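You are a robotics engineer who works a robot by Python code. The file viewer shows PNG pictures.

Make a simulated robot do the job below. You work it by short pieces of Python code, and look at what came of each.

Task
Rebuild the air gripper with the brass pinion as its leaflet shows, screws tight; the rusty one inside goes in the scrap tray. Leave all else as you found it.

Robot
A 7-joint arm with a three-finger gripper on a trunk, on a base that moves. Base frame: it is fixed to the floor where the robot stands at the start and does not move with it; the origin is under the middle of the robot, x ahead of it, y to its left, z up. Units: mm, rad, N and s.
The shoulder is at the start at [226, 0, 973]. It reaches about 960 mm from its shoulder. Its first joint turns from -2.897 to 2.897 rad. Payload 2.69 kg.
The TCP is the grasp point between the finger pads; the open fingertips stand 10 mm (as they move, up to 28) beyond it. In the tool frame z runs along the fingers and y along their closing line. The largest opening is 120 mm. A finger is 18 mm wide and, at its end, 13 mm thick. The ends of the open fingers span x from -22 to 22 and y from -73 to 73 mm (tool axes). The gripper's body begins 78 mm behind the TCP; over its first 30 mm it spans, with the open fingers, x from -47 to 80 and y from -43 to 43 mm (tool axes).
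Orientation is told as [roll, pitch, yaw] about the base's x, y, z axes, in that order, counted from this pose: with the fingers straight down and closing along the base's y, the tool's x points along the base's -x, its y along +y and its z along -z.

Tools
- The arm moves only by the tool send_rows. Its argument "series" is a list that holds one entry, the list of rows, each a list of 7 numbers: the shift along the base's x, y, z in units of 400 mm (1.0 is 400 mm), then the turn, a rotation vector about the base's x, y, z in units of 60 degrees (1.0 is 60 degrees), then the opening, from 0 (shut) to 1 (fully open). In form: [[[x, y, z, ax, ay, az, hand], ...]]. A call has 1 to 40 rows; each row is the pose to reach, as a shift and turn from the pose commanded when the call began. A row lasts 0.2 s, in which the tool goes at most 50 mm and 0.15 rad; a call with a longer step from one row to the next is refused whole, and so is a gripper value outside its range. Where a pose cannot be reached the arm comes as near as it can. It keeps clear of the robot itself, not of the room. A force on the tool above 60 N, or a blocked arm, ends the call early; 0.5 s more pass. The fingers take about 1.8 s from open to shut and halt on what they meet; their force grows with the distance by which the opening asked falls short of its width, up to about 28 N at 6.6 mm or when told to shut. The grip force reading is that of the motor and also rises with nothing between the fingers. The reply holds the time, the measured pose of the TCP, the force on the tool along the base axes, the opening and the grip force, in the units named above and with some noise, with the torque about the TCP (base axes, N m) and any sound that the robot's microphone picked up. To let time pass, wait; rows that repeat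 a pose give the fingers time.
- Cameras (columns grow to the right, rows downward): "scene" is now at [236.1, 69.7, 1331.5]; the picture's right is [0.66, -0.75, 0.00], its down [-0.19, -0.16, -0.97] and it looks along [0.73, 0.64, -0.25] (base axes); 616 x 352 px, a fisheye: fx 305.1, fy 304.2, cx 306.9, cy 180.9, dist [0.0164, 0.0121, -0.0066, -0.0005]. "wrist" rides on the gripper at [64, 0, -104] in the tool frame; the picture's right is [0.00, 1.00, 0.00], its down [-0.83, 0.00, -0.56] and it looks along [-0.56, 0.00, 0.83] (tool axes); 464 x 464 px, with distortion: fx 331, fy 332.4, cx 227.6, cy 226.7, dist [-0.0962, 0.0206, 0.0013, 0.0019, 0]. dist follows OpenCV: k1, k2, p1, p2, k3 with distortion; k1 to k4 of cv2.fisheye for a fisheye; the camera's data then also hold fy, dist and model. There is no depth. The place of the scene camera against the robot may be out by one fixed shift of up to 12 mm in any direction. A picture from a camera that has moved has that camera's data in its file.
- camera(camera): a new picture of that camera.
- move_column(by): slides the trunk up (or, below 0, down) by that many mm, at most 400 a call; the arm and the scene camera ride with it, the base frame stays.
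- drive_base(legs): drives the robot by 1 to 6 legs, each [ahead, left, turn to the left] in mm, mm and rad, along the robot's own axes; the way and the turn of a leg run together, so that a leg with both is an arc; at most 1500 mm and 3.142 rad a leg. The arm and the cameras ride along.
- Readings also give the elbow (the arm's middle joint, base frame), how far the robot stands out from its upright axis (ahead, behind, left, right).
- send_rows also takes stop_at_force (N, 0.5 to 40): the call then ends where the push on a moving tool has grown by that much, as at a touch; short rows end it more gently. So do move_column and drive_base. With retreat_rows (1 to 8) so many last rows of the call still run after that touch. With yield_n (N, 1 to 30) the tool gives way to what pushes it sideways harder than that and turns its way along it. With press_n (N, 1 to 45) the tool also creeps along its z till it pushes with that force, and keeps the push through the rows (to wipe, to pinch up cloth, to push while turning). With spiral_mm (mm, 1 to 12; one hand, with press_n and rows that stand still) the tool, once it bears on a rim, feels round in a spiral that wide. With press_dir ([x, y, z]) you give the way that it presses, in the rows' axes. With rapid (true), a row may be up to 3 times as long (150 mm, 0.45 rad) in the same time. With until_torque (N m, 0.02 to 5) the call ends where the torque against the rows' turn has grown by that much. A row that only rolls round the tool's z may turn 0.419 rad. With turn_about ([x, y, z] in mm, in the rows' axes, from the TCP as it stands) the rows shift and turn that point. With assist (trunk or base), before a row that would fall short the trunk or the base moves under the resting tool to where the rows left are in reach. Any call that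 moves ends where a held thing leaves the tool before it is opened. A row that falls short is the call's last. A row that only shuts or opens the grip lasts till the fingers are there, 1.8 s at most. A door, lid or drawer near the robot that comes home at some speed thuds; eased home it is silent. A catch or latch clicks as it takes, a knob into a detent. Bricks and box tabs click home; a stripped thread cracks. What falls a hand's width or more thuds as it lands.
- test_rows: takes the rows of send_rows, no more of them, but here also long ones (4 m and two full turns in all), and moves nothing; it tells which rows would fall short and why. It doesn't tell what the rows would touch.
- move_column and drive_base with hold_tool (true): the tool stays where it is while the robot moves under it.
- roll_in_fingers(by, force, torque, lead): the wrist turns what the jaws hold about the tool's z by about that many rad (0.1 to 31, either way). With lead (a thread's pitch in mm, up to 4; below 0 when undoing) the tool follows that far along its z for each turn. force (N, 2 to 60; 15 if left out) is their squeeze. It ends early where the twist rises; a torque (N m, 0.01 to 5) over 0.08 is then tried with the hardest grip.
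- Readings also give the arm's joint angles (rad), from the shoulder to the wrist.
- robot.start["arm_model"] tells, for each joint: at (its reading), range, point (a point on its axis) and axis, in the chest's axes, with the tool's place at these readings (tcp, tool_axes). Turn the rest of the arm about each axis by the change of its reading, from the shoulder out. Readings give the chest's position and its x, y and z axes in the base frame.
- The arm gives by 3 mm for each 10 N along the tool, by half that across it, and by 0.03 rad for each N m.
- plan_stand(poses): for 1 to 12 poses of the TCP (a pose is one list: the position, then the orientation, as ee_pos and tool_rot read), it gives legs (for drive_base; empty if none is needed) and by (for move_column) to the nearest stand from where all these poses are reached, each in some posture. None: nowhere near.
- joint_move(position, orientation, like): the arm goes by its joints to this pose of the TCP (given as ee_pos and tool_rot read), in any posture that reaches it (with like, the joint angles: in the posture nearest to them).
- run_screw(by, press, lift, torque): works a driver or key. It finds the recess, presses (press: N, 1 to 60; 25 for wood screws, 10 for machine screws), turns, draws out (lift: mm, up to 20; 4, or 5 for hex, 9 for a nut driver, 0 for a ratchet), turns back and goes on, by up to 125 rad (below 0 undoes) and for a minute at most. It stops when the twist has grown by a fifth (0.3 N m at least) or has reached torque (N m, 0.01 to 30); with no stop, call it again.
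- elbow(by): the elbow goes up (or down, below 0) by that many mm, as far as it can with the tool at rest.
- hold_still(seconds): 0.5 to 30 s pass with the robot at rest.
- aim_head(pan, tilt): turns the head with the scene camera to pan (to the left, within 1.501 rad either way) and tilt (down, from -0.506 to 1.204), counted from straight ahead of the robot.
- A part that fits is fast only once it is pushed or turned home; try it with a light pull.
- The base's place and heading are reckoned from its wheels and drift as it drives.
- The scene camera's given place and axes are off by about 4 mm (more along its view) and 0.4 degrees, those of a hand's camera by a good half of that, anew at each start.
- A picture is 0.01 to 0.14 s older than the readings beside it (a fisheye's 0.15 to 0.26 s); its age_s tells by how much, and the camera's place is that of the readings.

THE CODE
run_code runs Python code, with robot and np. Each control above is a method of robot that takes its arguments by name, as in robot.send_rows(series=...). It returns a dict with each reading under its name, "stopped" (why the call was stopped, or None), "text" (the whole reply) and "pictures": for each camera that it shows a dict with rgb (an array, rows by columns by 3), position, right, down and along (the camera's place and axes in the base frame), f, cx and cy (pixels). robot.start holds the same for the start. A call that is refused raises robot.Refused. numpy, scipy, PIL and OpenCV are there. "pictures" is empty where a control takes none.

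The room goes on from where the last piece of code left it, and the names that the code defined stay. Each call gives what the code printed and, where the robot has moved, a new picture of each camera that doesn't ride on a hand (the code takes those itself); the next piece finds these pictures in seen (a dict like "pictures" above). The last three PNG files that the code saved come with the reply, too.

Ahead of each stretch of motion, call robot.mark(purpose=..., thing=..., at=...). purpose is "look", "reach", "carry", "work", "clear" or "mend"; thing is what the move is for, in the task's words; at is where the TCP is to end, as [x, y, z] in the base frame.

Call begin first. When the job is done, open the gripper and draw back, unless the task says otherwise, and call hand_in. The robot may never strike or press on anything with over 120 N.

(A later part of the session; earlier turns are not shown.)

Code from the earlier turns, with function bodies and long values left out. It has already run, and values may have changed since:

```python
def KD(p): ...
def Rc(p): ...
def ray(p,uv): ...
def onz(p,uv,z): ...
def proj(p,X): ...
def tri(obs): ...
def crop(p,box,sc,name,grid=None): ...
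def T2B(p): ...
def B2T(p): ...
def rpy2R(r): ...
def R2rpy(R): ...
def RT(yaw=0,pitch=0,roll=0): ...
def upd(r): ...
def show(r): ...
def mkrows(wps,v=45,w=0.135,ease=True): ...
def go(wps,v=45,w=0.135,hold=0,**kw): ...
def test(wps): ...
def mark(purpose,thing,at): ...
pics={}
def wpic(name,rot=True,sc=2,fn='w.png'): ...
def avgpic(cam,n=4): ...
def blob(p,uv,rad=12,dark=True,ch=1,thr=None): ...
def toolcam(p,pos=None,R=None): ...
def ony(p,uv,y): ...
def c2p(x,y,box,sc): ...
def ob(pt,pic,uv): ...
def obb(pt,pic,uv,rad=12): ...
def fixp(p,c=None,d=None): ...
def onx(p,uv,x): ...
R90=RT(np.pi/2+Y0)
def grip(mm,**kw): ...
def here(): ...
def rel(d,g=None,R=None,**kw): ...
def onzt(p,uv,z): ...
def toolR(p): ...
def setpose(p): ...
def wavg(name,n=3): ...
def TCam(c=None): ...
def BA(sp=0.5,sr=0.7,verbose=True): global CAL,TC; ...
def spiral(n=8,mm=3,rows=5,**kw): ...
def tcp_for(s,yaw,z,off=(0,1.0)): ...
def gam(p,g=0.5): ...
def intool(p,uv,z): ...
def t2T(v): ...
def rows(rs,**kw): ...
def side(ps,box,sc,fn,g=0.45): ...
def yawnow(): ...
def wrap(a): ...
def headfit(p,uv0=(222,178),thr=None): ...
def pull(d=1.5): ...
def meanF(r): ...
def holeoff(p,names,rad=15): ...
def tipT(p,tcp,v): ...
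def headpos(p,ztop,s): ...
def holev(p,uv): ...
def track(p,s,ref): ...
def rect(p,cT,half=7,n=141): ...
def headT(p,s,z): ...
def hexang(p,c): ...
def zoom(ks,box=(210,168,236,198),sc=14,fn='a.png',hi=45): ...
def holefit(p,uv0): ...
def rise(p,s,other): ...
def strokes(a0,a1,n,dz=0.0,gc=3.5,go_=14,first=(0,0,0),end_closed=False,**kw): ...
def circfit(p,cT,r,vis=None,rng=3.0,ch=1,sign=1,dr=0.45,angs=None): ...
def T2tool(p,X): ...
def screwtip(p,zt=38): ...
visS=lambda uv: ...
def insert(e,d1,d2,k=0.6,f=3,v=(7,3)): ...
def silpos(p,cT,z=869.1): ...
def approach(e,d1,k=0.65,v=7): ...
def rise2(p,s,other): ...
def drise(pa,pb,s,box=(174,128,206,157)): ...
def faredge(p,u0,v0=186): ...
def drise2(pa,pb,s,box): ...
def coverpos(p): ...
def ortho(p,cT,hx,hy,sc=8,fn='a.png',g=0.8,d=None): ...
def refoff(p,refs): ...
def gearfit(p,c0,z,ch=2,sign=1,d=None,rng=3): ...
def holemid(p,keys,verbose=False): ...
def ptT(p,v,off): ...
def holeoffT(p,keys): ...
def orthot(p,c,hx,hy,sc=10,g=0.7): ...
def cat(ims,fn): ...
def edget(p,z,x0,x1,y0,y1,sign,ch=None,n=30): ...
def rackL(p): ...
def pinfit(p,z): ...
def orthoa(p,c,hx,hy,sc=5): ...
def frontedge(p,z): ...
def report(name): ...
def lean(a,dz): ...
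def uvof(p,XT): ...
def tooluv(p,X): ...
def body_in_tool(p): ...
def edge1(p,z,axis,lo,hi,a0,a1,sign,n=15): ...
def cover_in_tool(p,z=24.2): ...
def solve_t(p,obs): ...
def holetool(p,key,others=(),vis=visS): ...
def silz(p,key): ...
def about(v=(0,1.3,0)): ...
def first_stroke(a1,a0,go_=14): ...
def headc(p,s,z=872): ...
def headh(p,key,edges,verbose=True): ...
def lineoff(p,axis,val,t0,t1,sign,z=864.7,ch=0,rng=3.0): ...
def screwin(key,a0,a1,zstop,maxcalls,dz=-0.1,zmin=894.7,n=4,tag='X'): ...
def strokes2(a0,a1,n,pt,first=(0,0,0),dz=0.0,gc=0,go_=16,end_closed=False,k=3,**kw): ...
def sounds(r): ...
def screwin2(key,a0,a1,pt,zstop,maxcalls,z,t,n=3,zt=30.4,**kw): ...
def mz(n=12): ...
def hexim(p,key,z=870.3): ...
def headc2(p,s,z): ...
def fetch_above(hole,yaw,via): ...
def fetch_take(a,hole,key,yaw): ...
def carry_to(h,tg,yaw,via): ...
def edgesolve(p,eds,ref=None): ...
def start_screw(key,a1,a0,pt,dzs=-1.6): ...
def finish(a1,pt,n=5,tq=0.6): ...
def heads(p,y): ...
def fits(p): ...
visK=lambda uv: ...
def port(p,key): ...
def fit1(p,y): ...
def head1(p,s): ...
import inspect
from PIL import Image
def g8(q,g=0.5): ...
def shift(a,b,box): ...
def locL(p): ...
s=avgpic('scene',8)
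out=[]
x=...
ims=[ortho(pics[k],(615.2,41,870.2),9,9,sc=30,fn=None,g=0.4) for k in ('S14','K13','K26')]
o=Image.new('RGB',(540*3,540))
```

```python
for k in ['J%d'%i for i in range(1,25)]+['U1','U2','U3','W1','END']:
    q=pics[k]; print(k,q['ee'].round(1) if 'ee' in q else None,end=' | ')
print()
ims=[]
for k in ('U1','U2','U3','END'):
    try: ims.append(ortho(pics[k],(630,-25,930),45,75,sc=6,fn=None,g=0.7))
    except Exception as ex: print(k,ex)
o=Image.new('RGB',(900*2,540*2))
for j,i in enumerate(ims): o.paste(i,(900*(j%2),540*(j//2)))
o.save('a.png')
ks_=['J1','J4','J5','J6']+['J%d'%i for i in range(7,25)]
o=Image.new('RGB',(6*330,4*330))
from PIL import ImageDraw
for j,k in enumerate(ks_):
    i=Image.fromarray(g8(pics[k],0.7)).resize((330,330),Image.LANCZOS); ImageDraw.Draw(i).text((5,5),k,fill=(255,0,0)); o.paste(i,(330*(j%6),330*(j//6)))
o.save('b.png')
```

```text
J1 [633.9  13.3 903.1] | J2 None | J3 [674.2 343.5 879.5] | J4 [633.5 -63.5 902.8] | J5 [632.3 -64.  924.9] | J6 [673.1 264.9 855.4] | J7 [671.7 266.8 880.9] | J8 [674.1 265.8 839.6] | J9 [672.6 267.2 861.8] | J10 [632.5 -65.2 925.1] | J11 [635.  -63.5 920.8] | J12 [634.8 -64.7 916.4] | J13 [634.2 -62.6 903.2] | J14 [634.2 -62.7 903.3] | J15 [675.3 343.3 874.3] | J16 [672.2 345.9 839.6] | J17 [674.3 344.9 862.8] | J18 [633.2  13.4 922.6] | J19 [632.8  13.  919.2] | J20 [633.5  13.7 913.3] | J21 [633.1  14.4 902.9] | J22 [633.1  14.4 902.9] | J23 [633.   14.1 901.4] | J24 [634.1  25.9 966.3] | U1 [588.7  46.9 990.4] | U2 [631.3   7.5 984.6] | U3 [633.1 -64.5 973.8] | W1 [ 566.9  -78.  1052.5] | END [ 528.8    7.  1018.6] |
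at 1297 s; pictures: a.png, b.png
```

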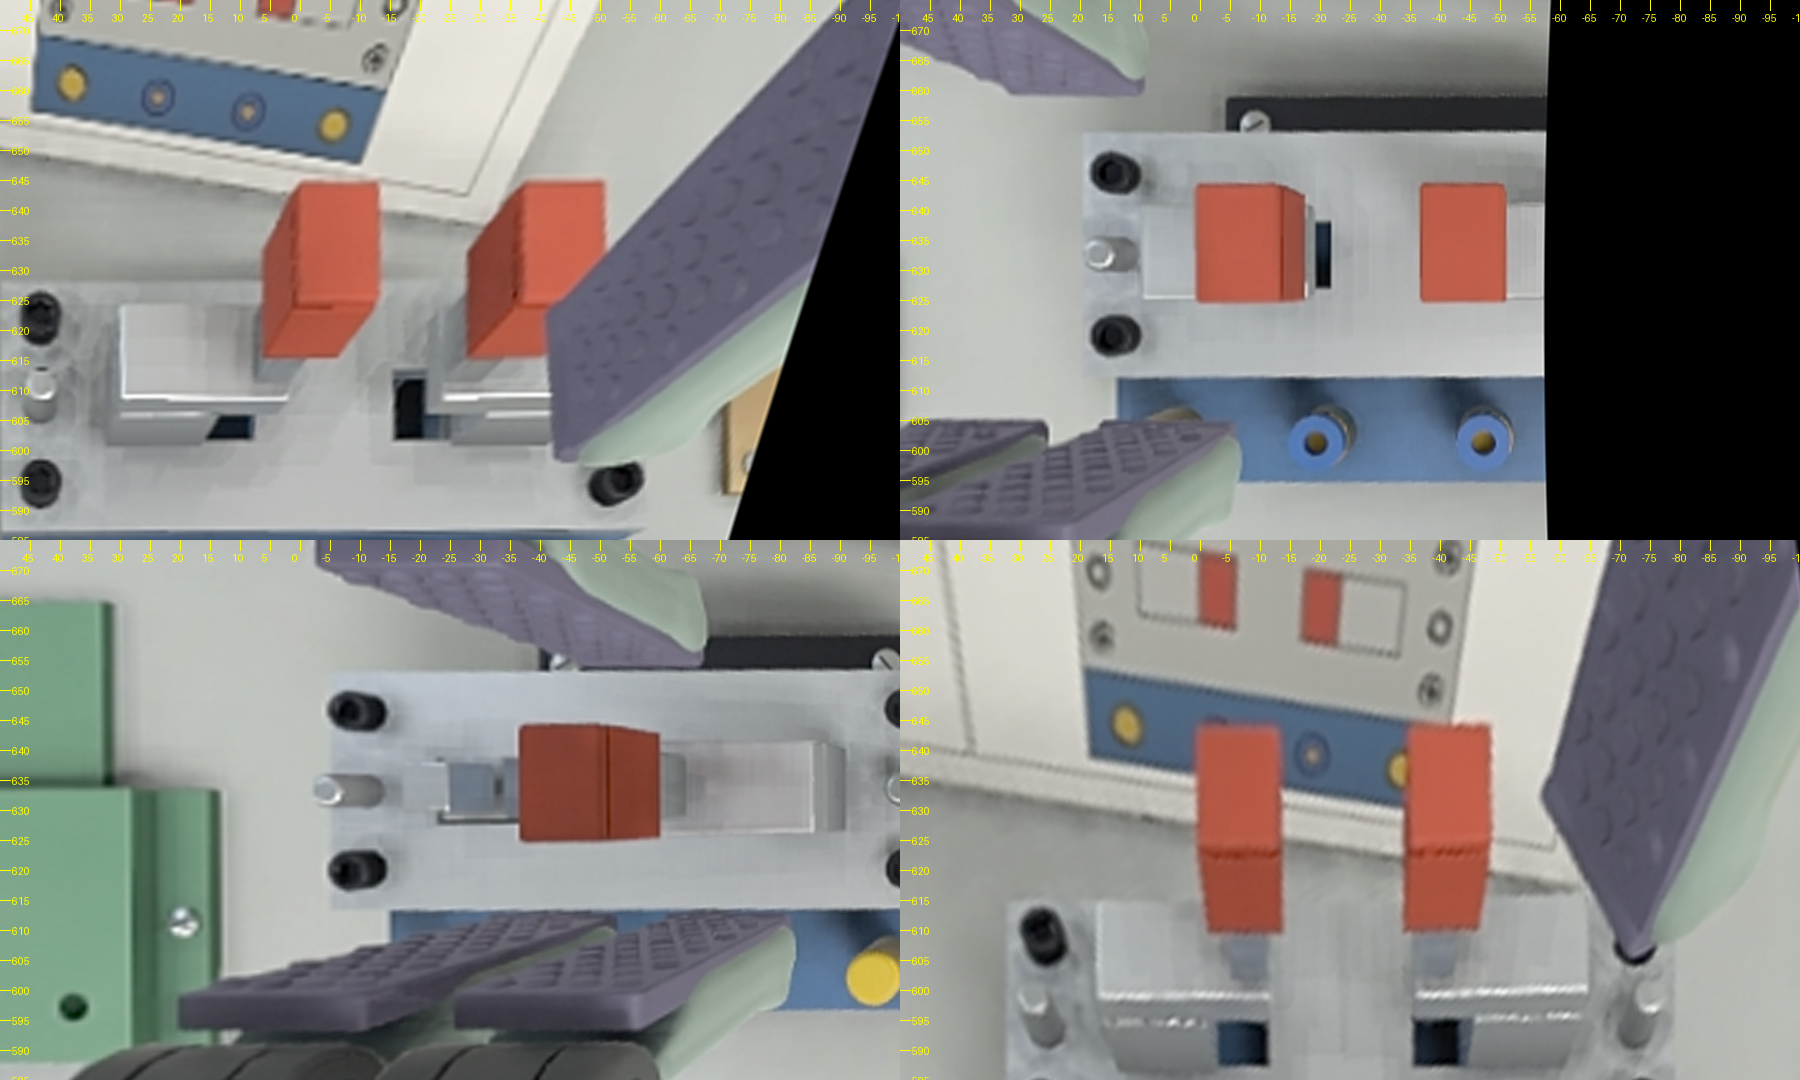

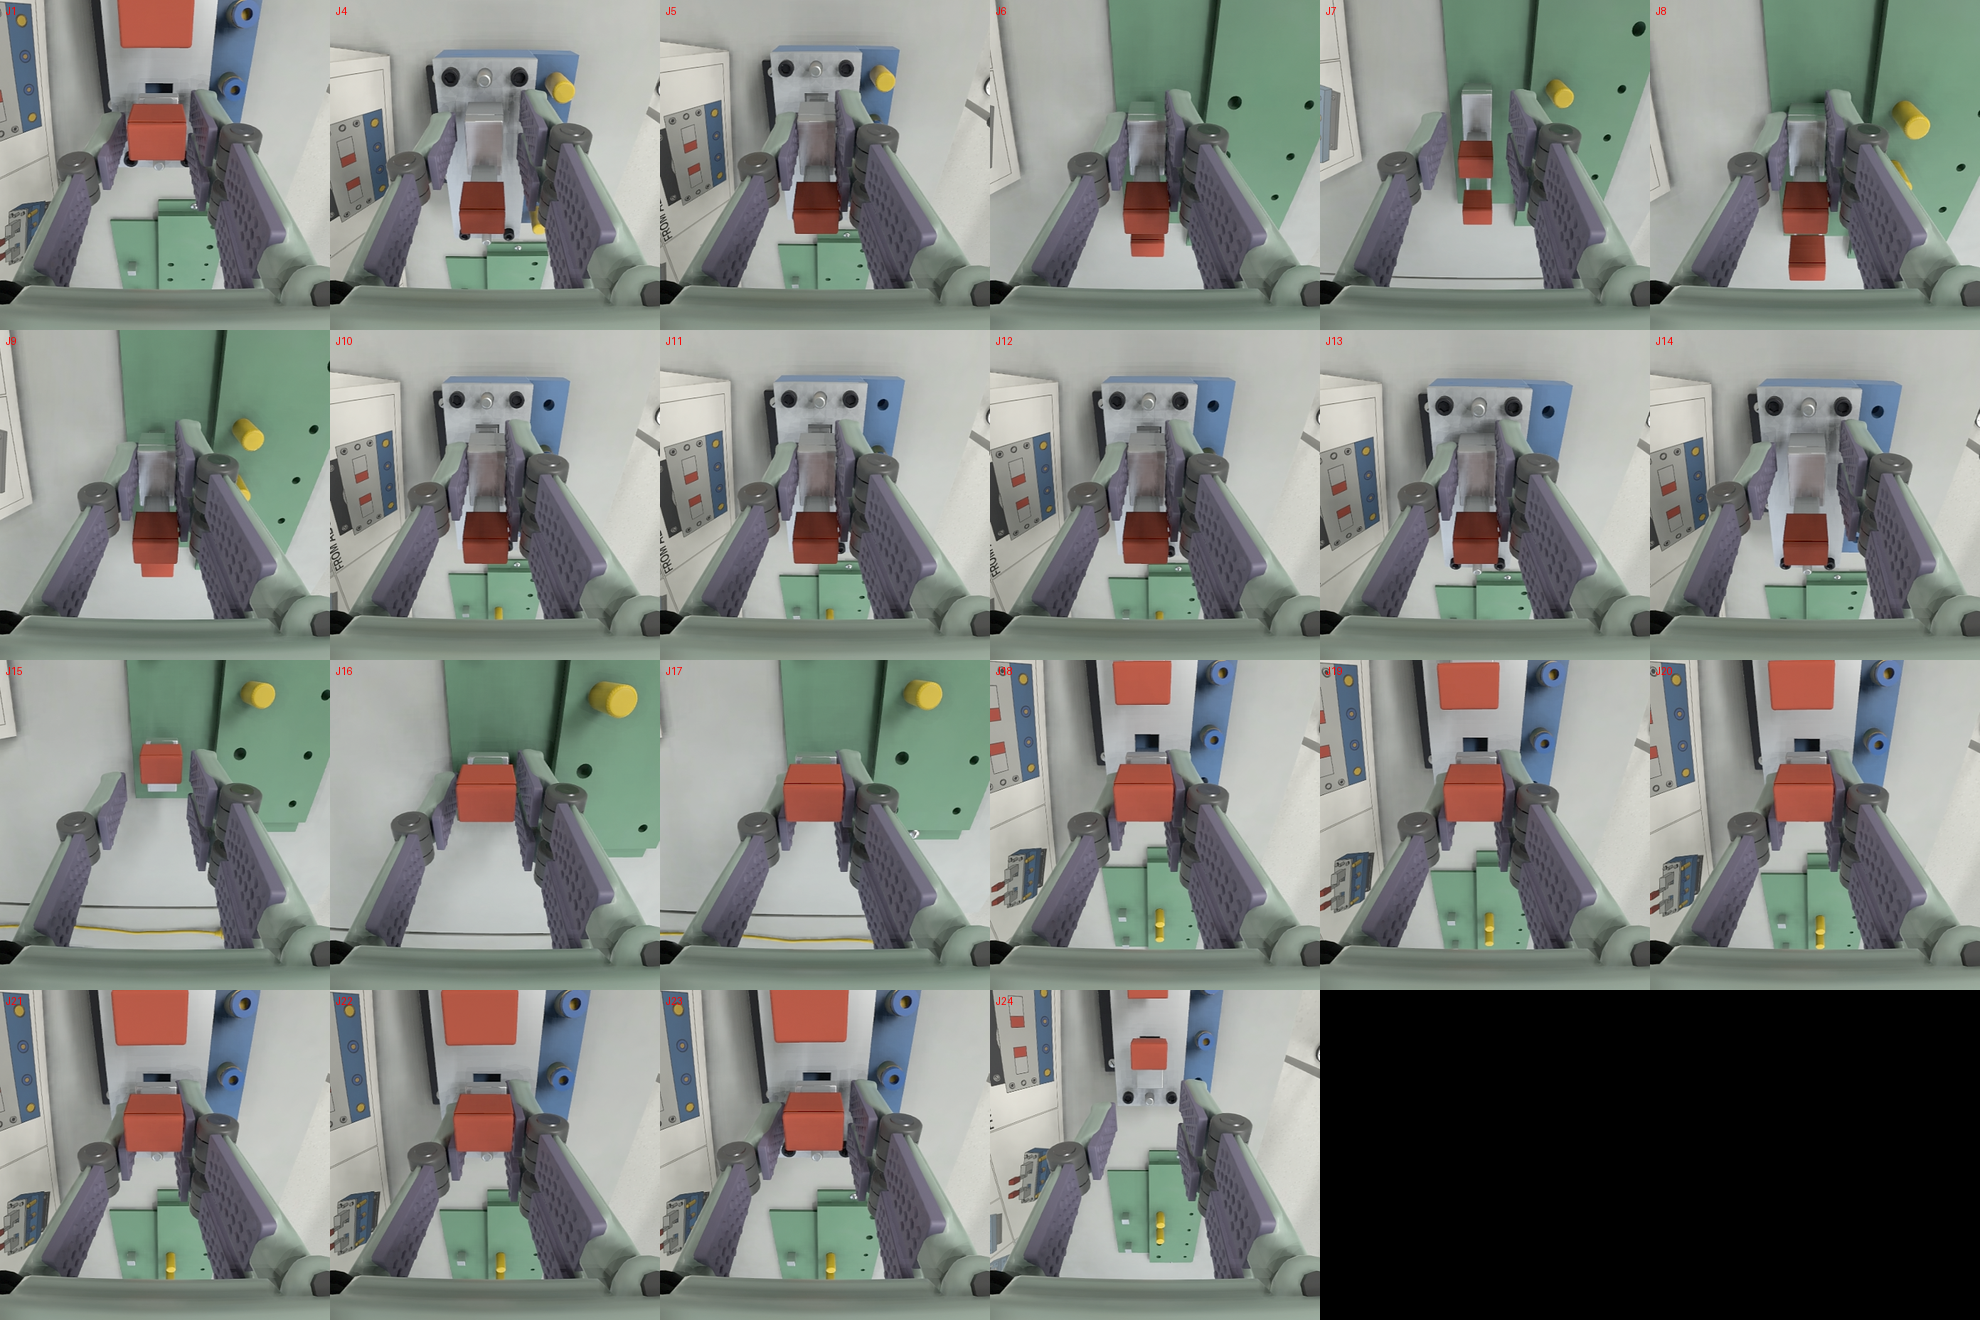

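```python
side([pics['J4'],pics['J13'],pics['J14']],(150,60,290,345),4.6,'a.png',0.8)
side([pics['J1'],pics['J22'],pics['J23']],(150,0,290,260),4.6,'b.png',0.8)
ims=[ortho(pics[k],(630,-25,930),25,40,sc=12,fn=None,g=0.7) for k in ('U1','U2','W1','END')]
o=Image.new('RGB',(960*2,600*2))
for j,i in enumerate(ims): o.paste(i,(960*(j%2),600*(j//2)))
o.save('c.png')
```

```text
at 1297 s; pictures: a.png, b.png, c.png
```

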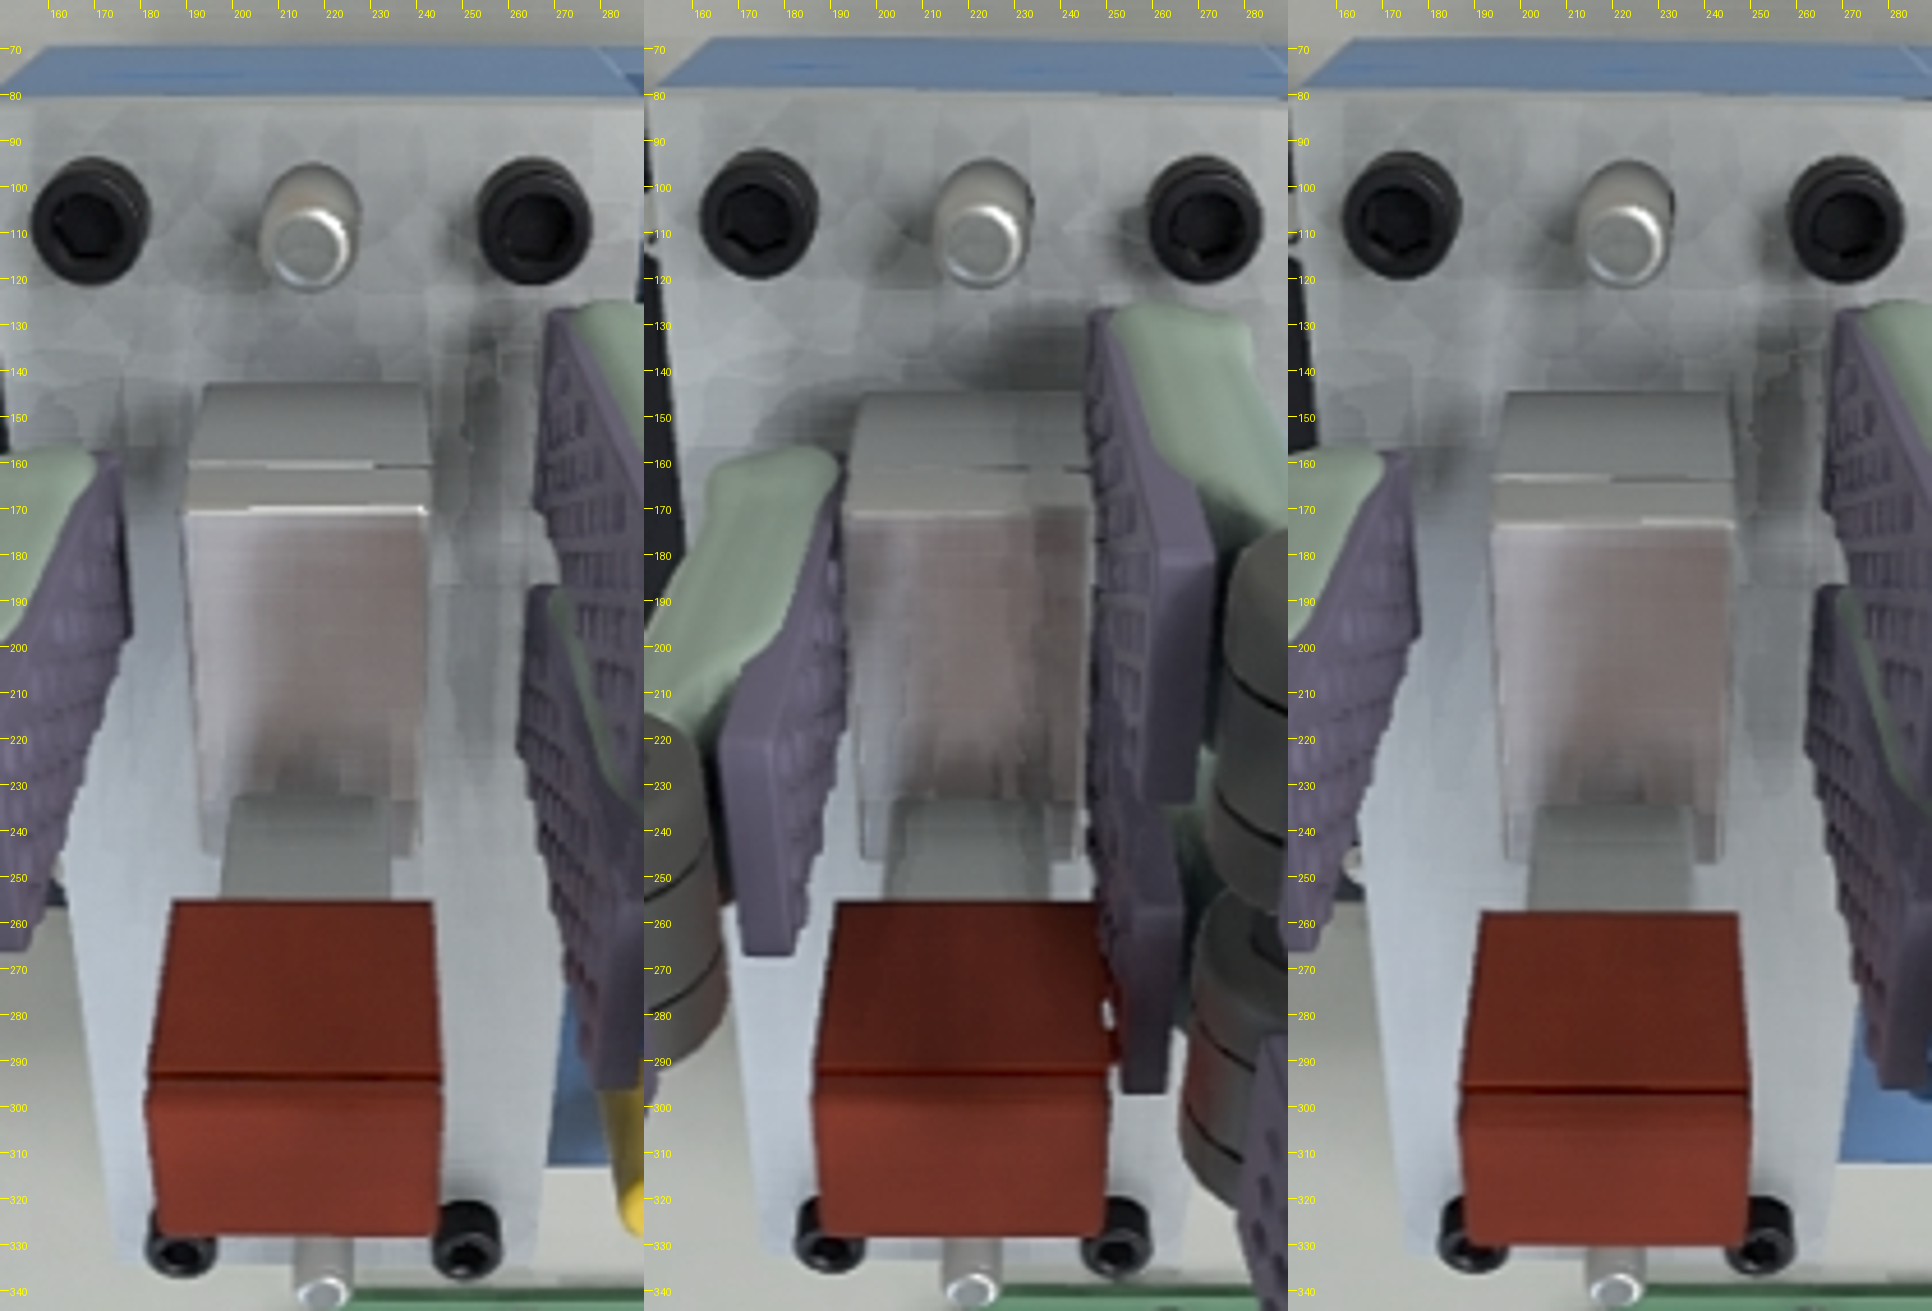

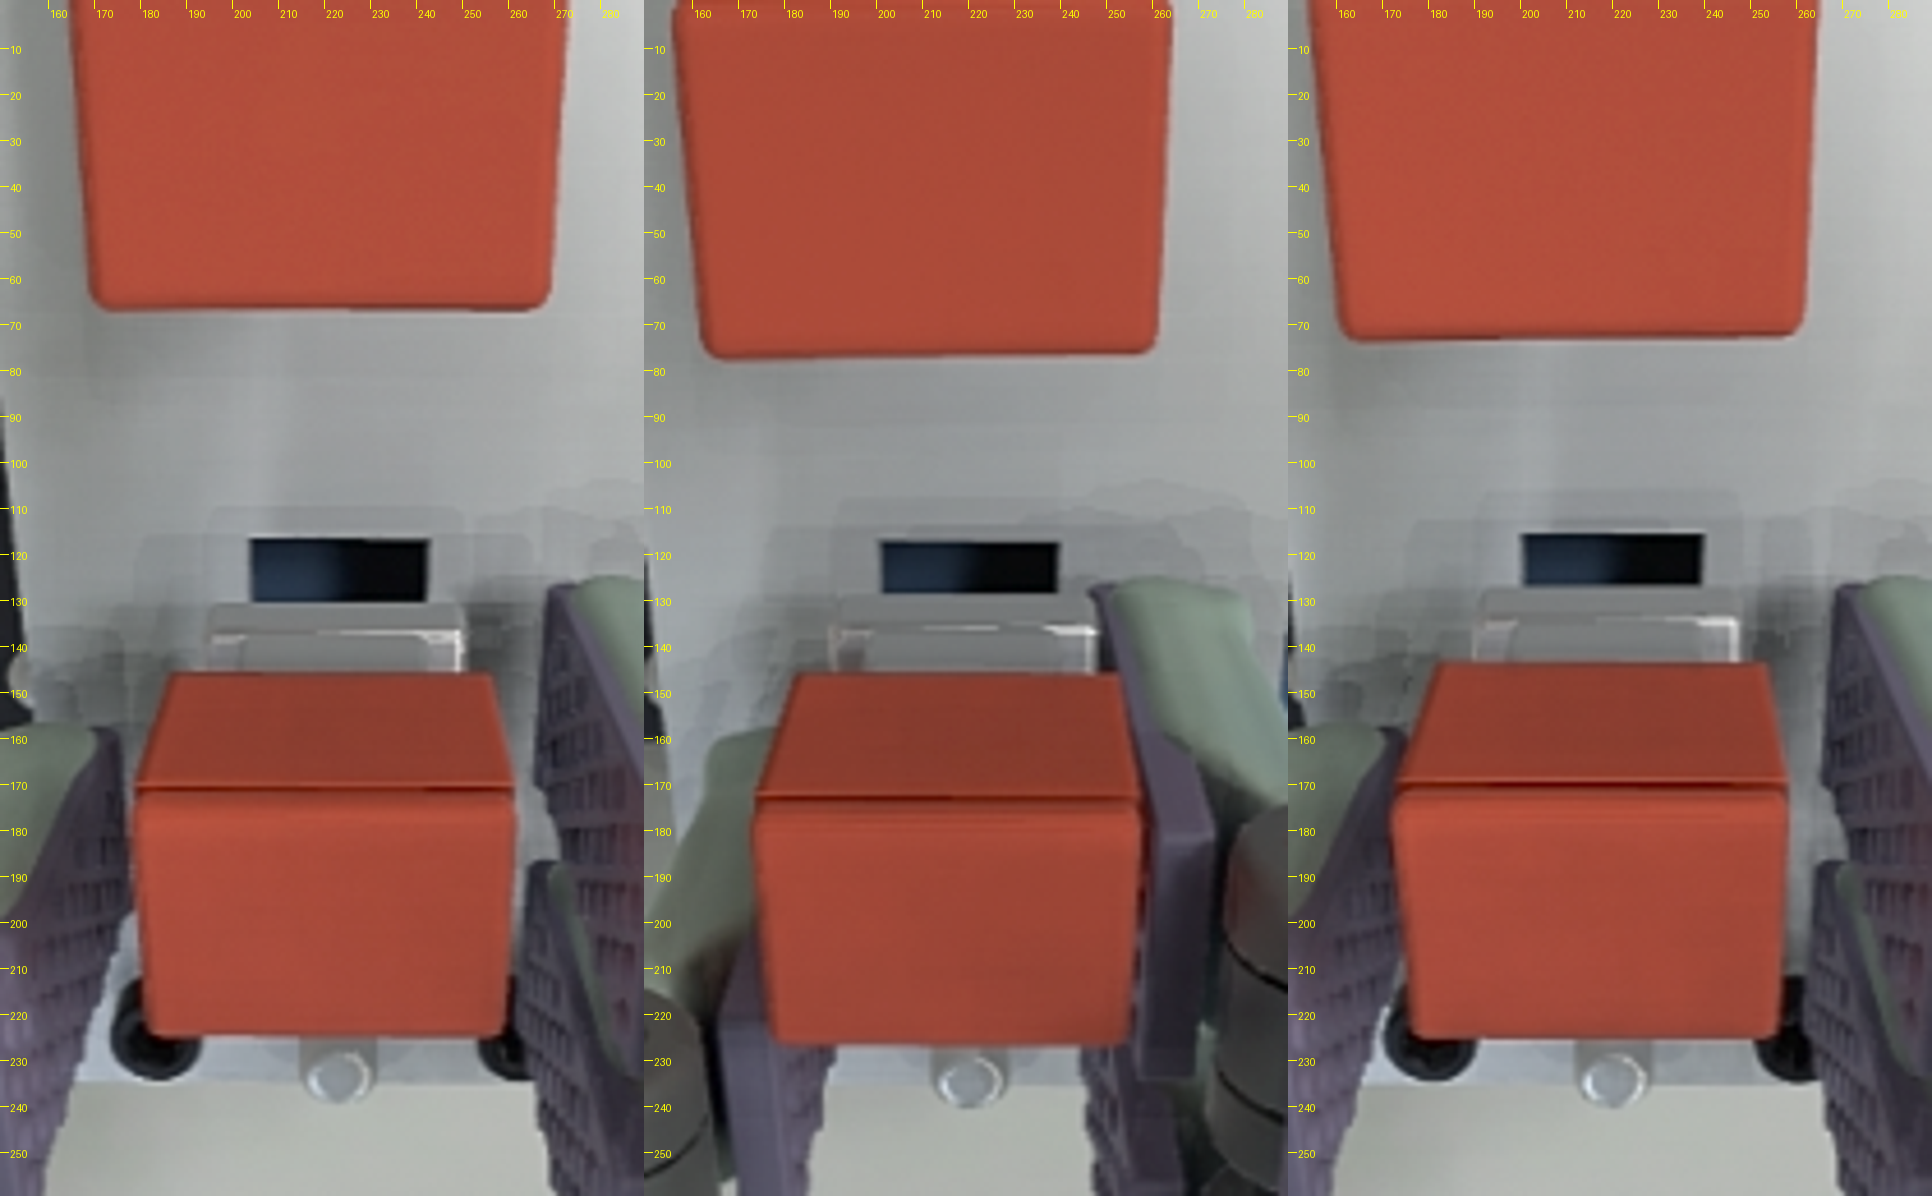

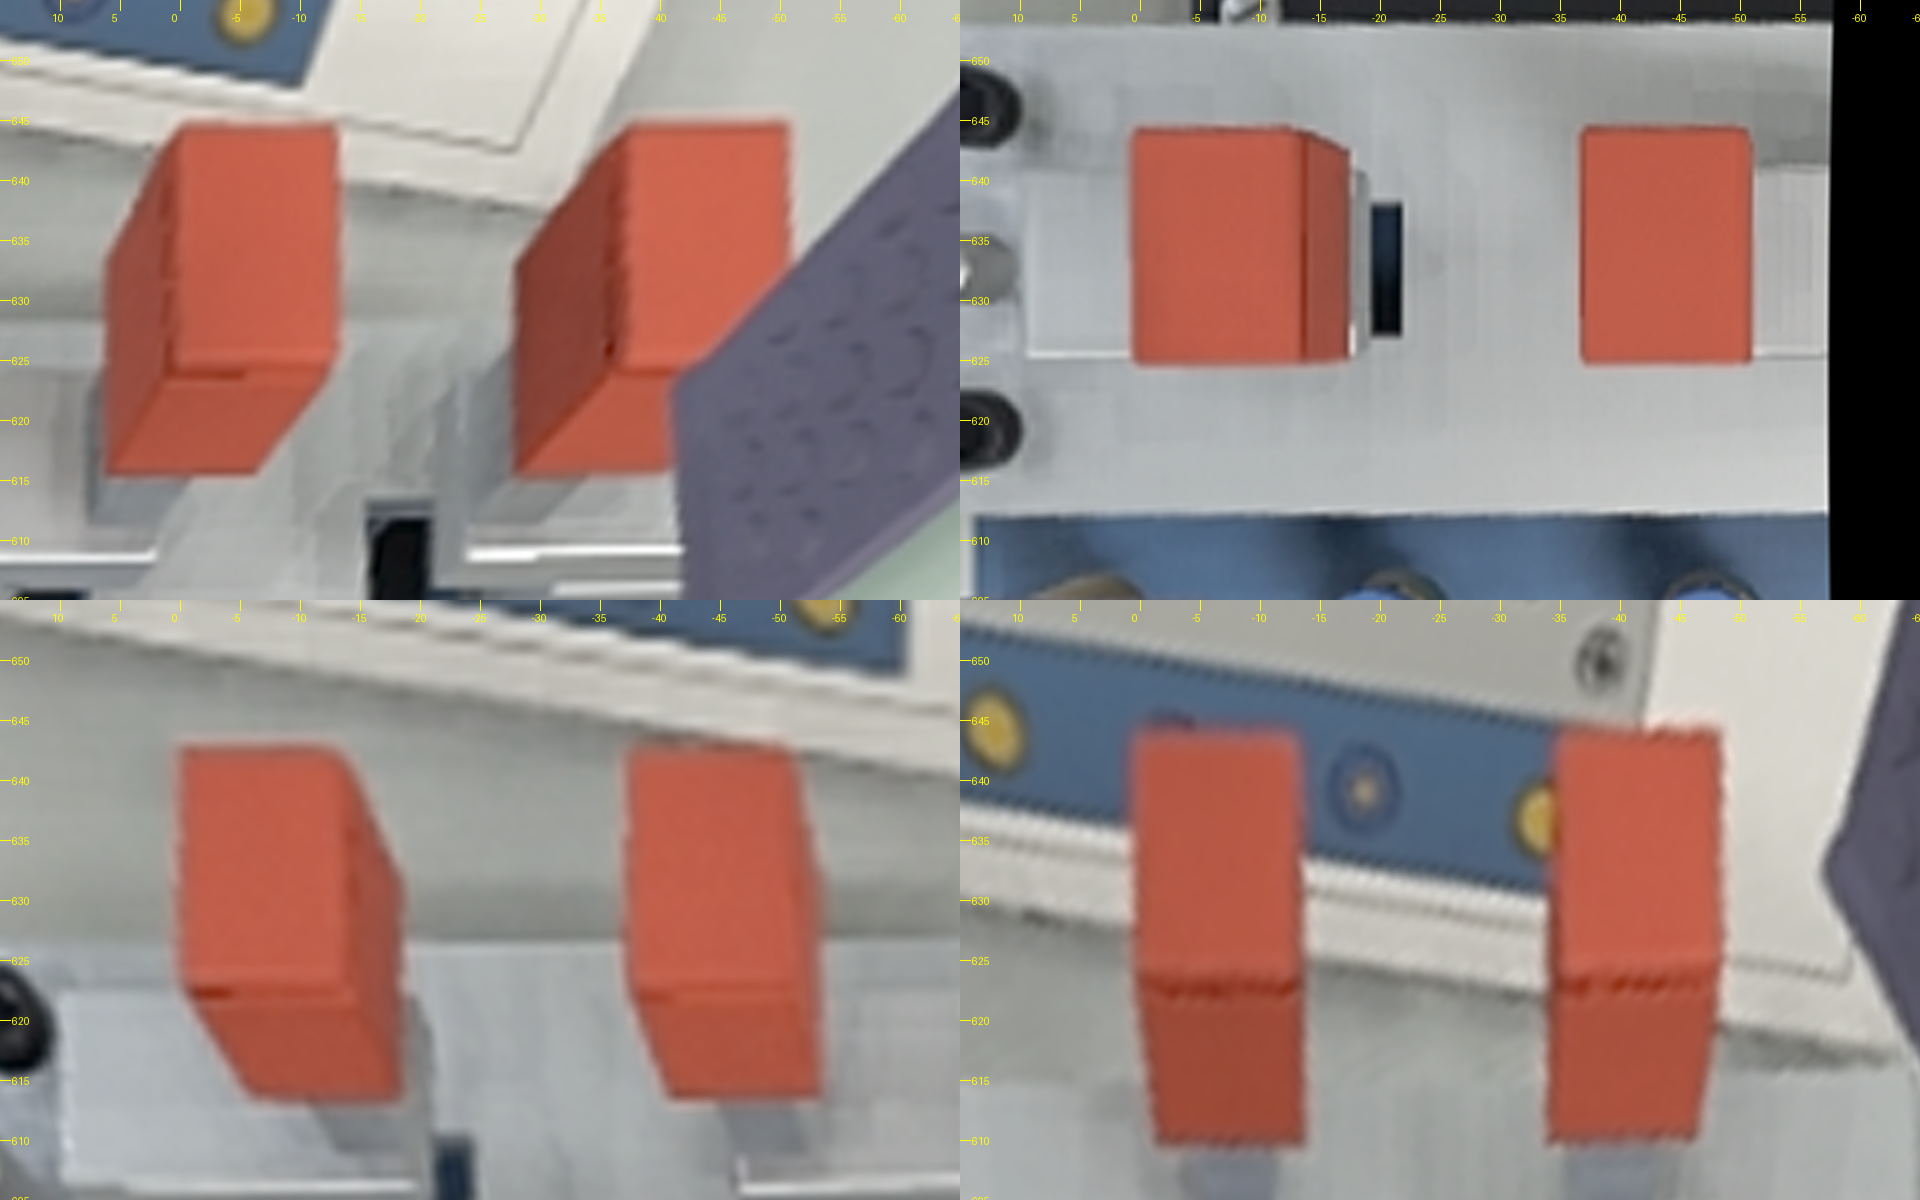

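```python
wps=[(np.array([590,-38,1008.]),RT(np.radians(62)),70),(np.array([632,-61.5,985.]),R90,38),(np.array([634.2,-62.7,965.]),R90,34),(np.array([634.2,-62.7,922.]),R90,34)]
test(wps)
print(heads(pics['J13'],-91),heads(pics['J14'],-91),heads(pics['J4'],-91),heads(pics['J10'],-91))
```

```text
every row is in reach
(array([27.89,  1.26, 33.03]), np.float64(38.0)) (array([27.86,  1.05, 32.79]), np.float64(37.92)) (array([27.62, -0.98, 32.42]), np.float64(37.76)) (array([26.77, -0.45, 54.74]), np.float64(37.84))
at 1297 s; pictures: scene
```

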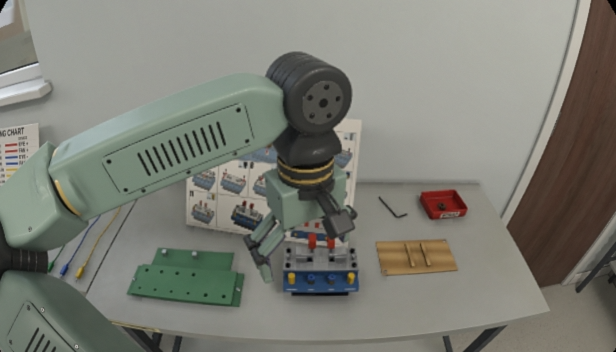

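```python
mark('reach','right jaw',[634.2,-62.7,903.2])
r=go(wps,v=[25,20,15,15])
p=wavg('J25',4)
print(heads(p,-91))
Image.fromarray(g8(p,0.8)).resize((928,928),Image.LANCZOS).save('a.png')
```

```text
t 1300.5 T [636.5 -61.6 922.5] rpy [0.002 0.    1.573] F [ 0.3  0.5 -0.9] M [-0.01  0.03  0.01] w 33.8 g 0.0 stop None
   > joints allow a turn about the tool's z of: [2.618, -3.491]
   q [-0.908, 1.855, 1.408, 2.058, 1.243, 1.578, 0.401] elb [ 463.  258. 1144.]
(array([28.98,  1.69, 52.62]), np.float64(38.08))
at 1300 s; pictures: scene, a.png
```

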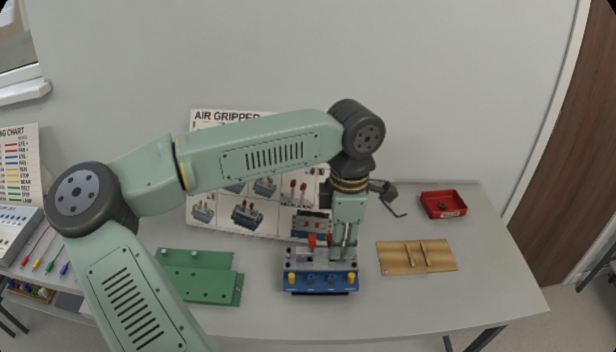

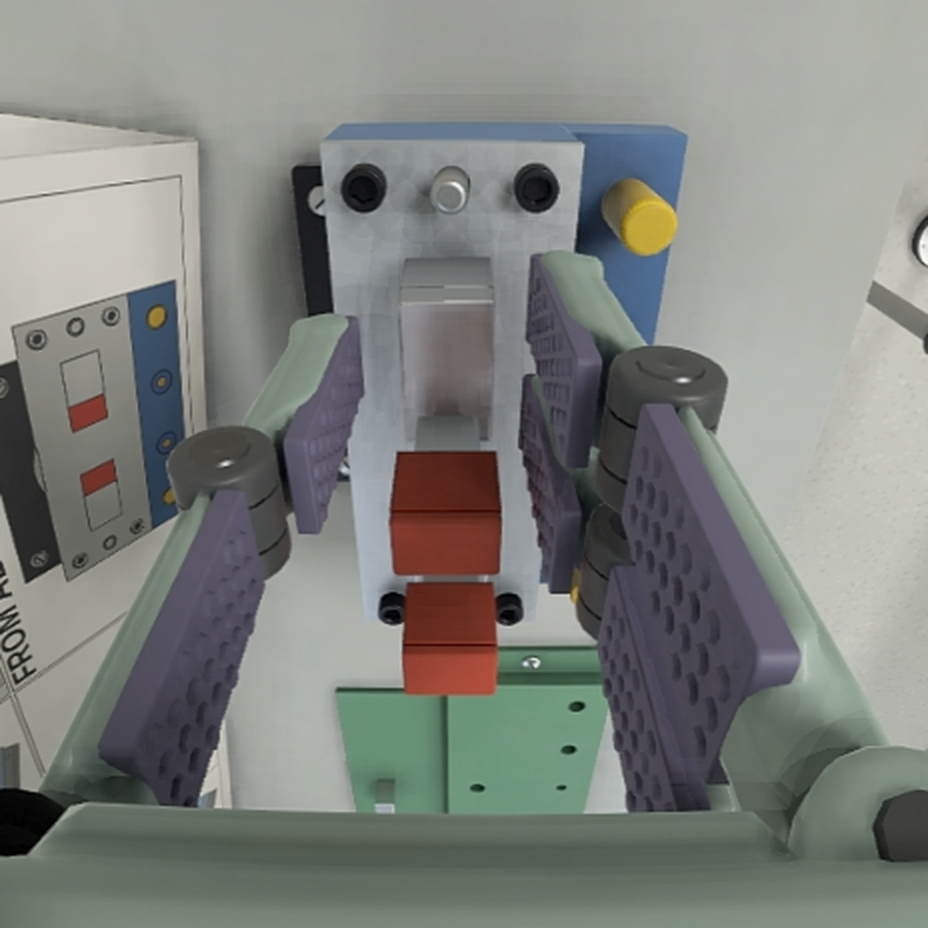

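```python
d=t2T((2.5,0.25,0)); d[2]=0
r=go([(here()+d+[0,0,-19.3],None,27)],v=5,stop_at_force=5)
p=wavg('J26',4)
print(heads(p,-91))
side([pics['J13'],pics['J14'],p],(150,60,290,345),4.6,'a.png',0.8)
```

```text
t 1302.8 T [635.5 -65.2 902.2] rpy [-0.006  0.     1.576] F [ 0.1 -1.2 -0.8] M [-0.04  0.    0.03] w 26.5 g 0.1 stop None
   > joints allow a turn about the tool's z of: [2.618, -3.491]
   q [-0.899, 1.838, 1.447, 2.079, 1.283, 1.545, 0.382] elb [ 469.  255. 1133.]
(array([25.57,  1.39, 32.26]), np.float64(36.89))
at 1303 s; pictures: scene, a.png
```

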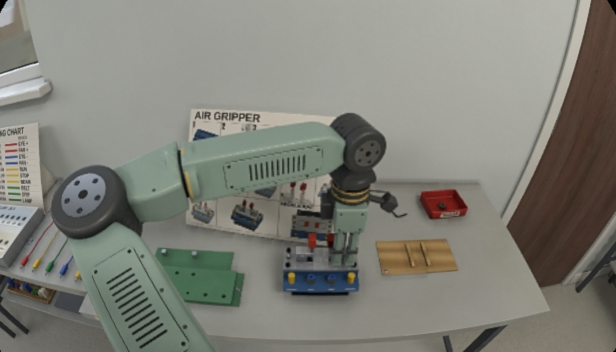

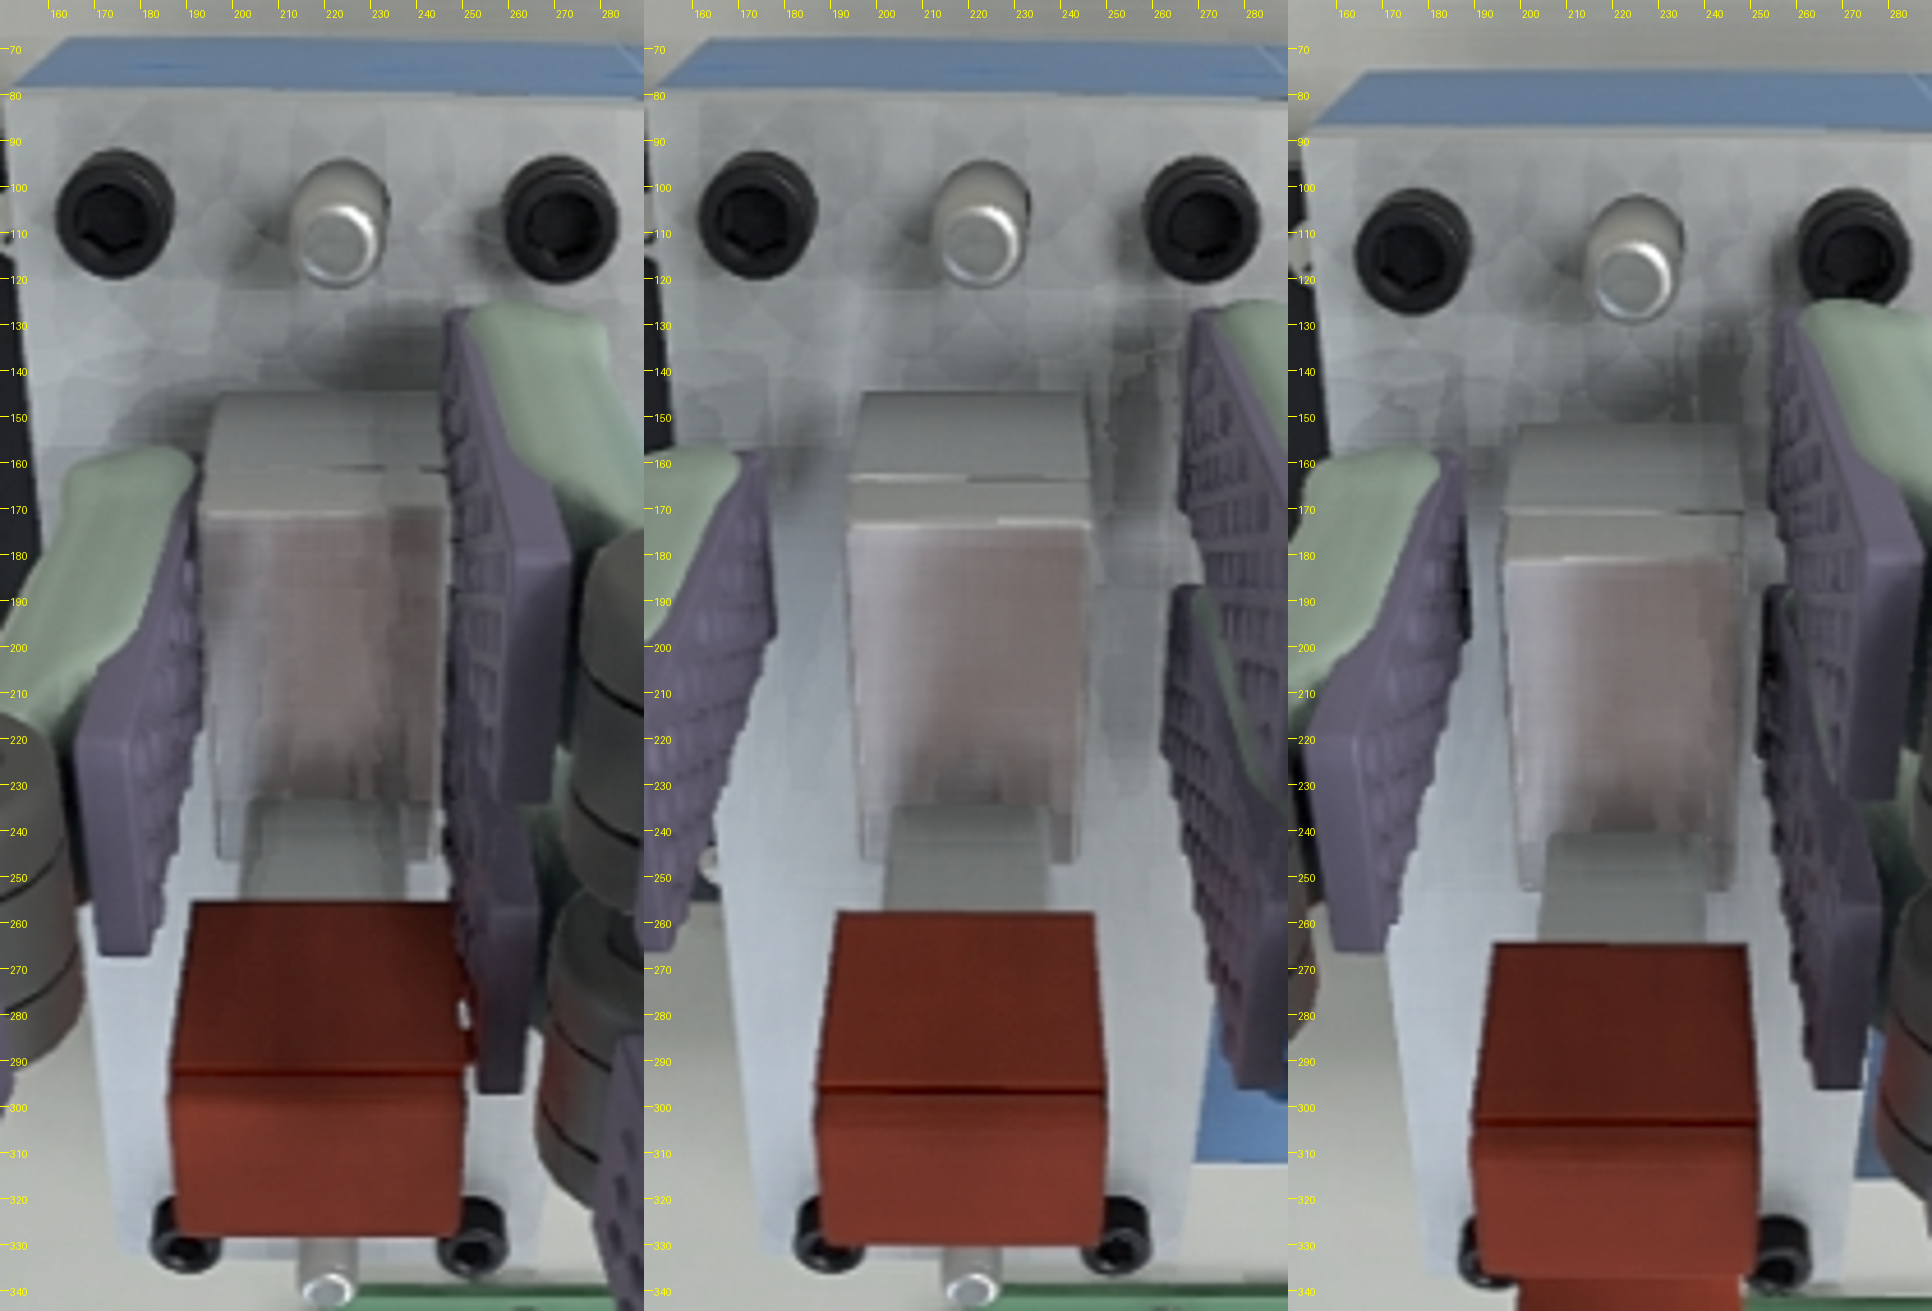

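```python
mark('work','right jaw',[634.4,-65,903])
d=t2T((0,0.8,0)); d[2]=0
r=rows([(d[0],d[1],0,0,27),(d[0],d[1],0,0,27),(d[0],d[1],0,0,15.5),(d[0],d[1],0,0,15.5),(d[0],d[1],0,0,15.5)]); show(r)
p1=wavg('J27',4)
if not any('pop' in l for l in sounds(r)):
    r=go([(here()+[0,0,2.0],None,None)],v=1.0,hold=3)
p=wavg('J28',4)
print('jaw',shift(p1,p,(195,250,250,320)),'screwL',shift(p1,p,(160,95,192,132)),'dowel',shift(p1,p,(210,98,238,132)))
side([pics['J26'],p1,p],(150,60,290,345),4.6,'a.png',0.8)
```

```text
t 1304.2 T [634.5 -66.4 903.1] rpy [-0.006  0.     1.576] F [-0.   0.9  0.5] M [-0.02 -0.03  0.02] w 20.2 g 15.9 stop None
   > mean force: [-0.02, -0.05, 0.08]
   > joints allow a turn about the tool's z of: [2.618, -3.491]
   q [-0.901, 1.838, 1.445, 2.082, 1.283, 1.545, 0.379] elb [ 468.  256. 1138.]
t 1305.7 T [633.9 -65.3 904.4] rpy [-0.006  0.     1.576] F [-0.2 -0.3 -1.4] M [-0.01  0.01 -0.02] w 20.2 g 16.3 stop None
   > mean force: [-0.2, -0.68, -0.15]
   > joints allow a turn about the tool's z of: [2.618, -3.491]
   q [-0.902, 1.84, 1.442, 2.08, 1.279, 1.546, 0.382] elb [ 467.  257. 1138.]
jaw [0.01 0.02 1.  ] screwL [ 0.34 -3.55  1.  ] dowel [-0.01 -3.62  0.96]
at 1306 s; pictures: scene, a.png
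```

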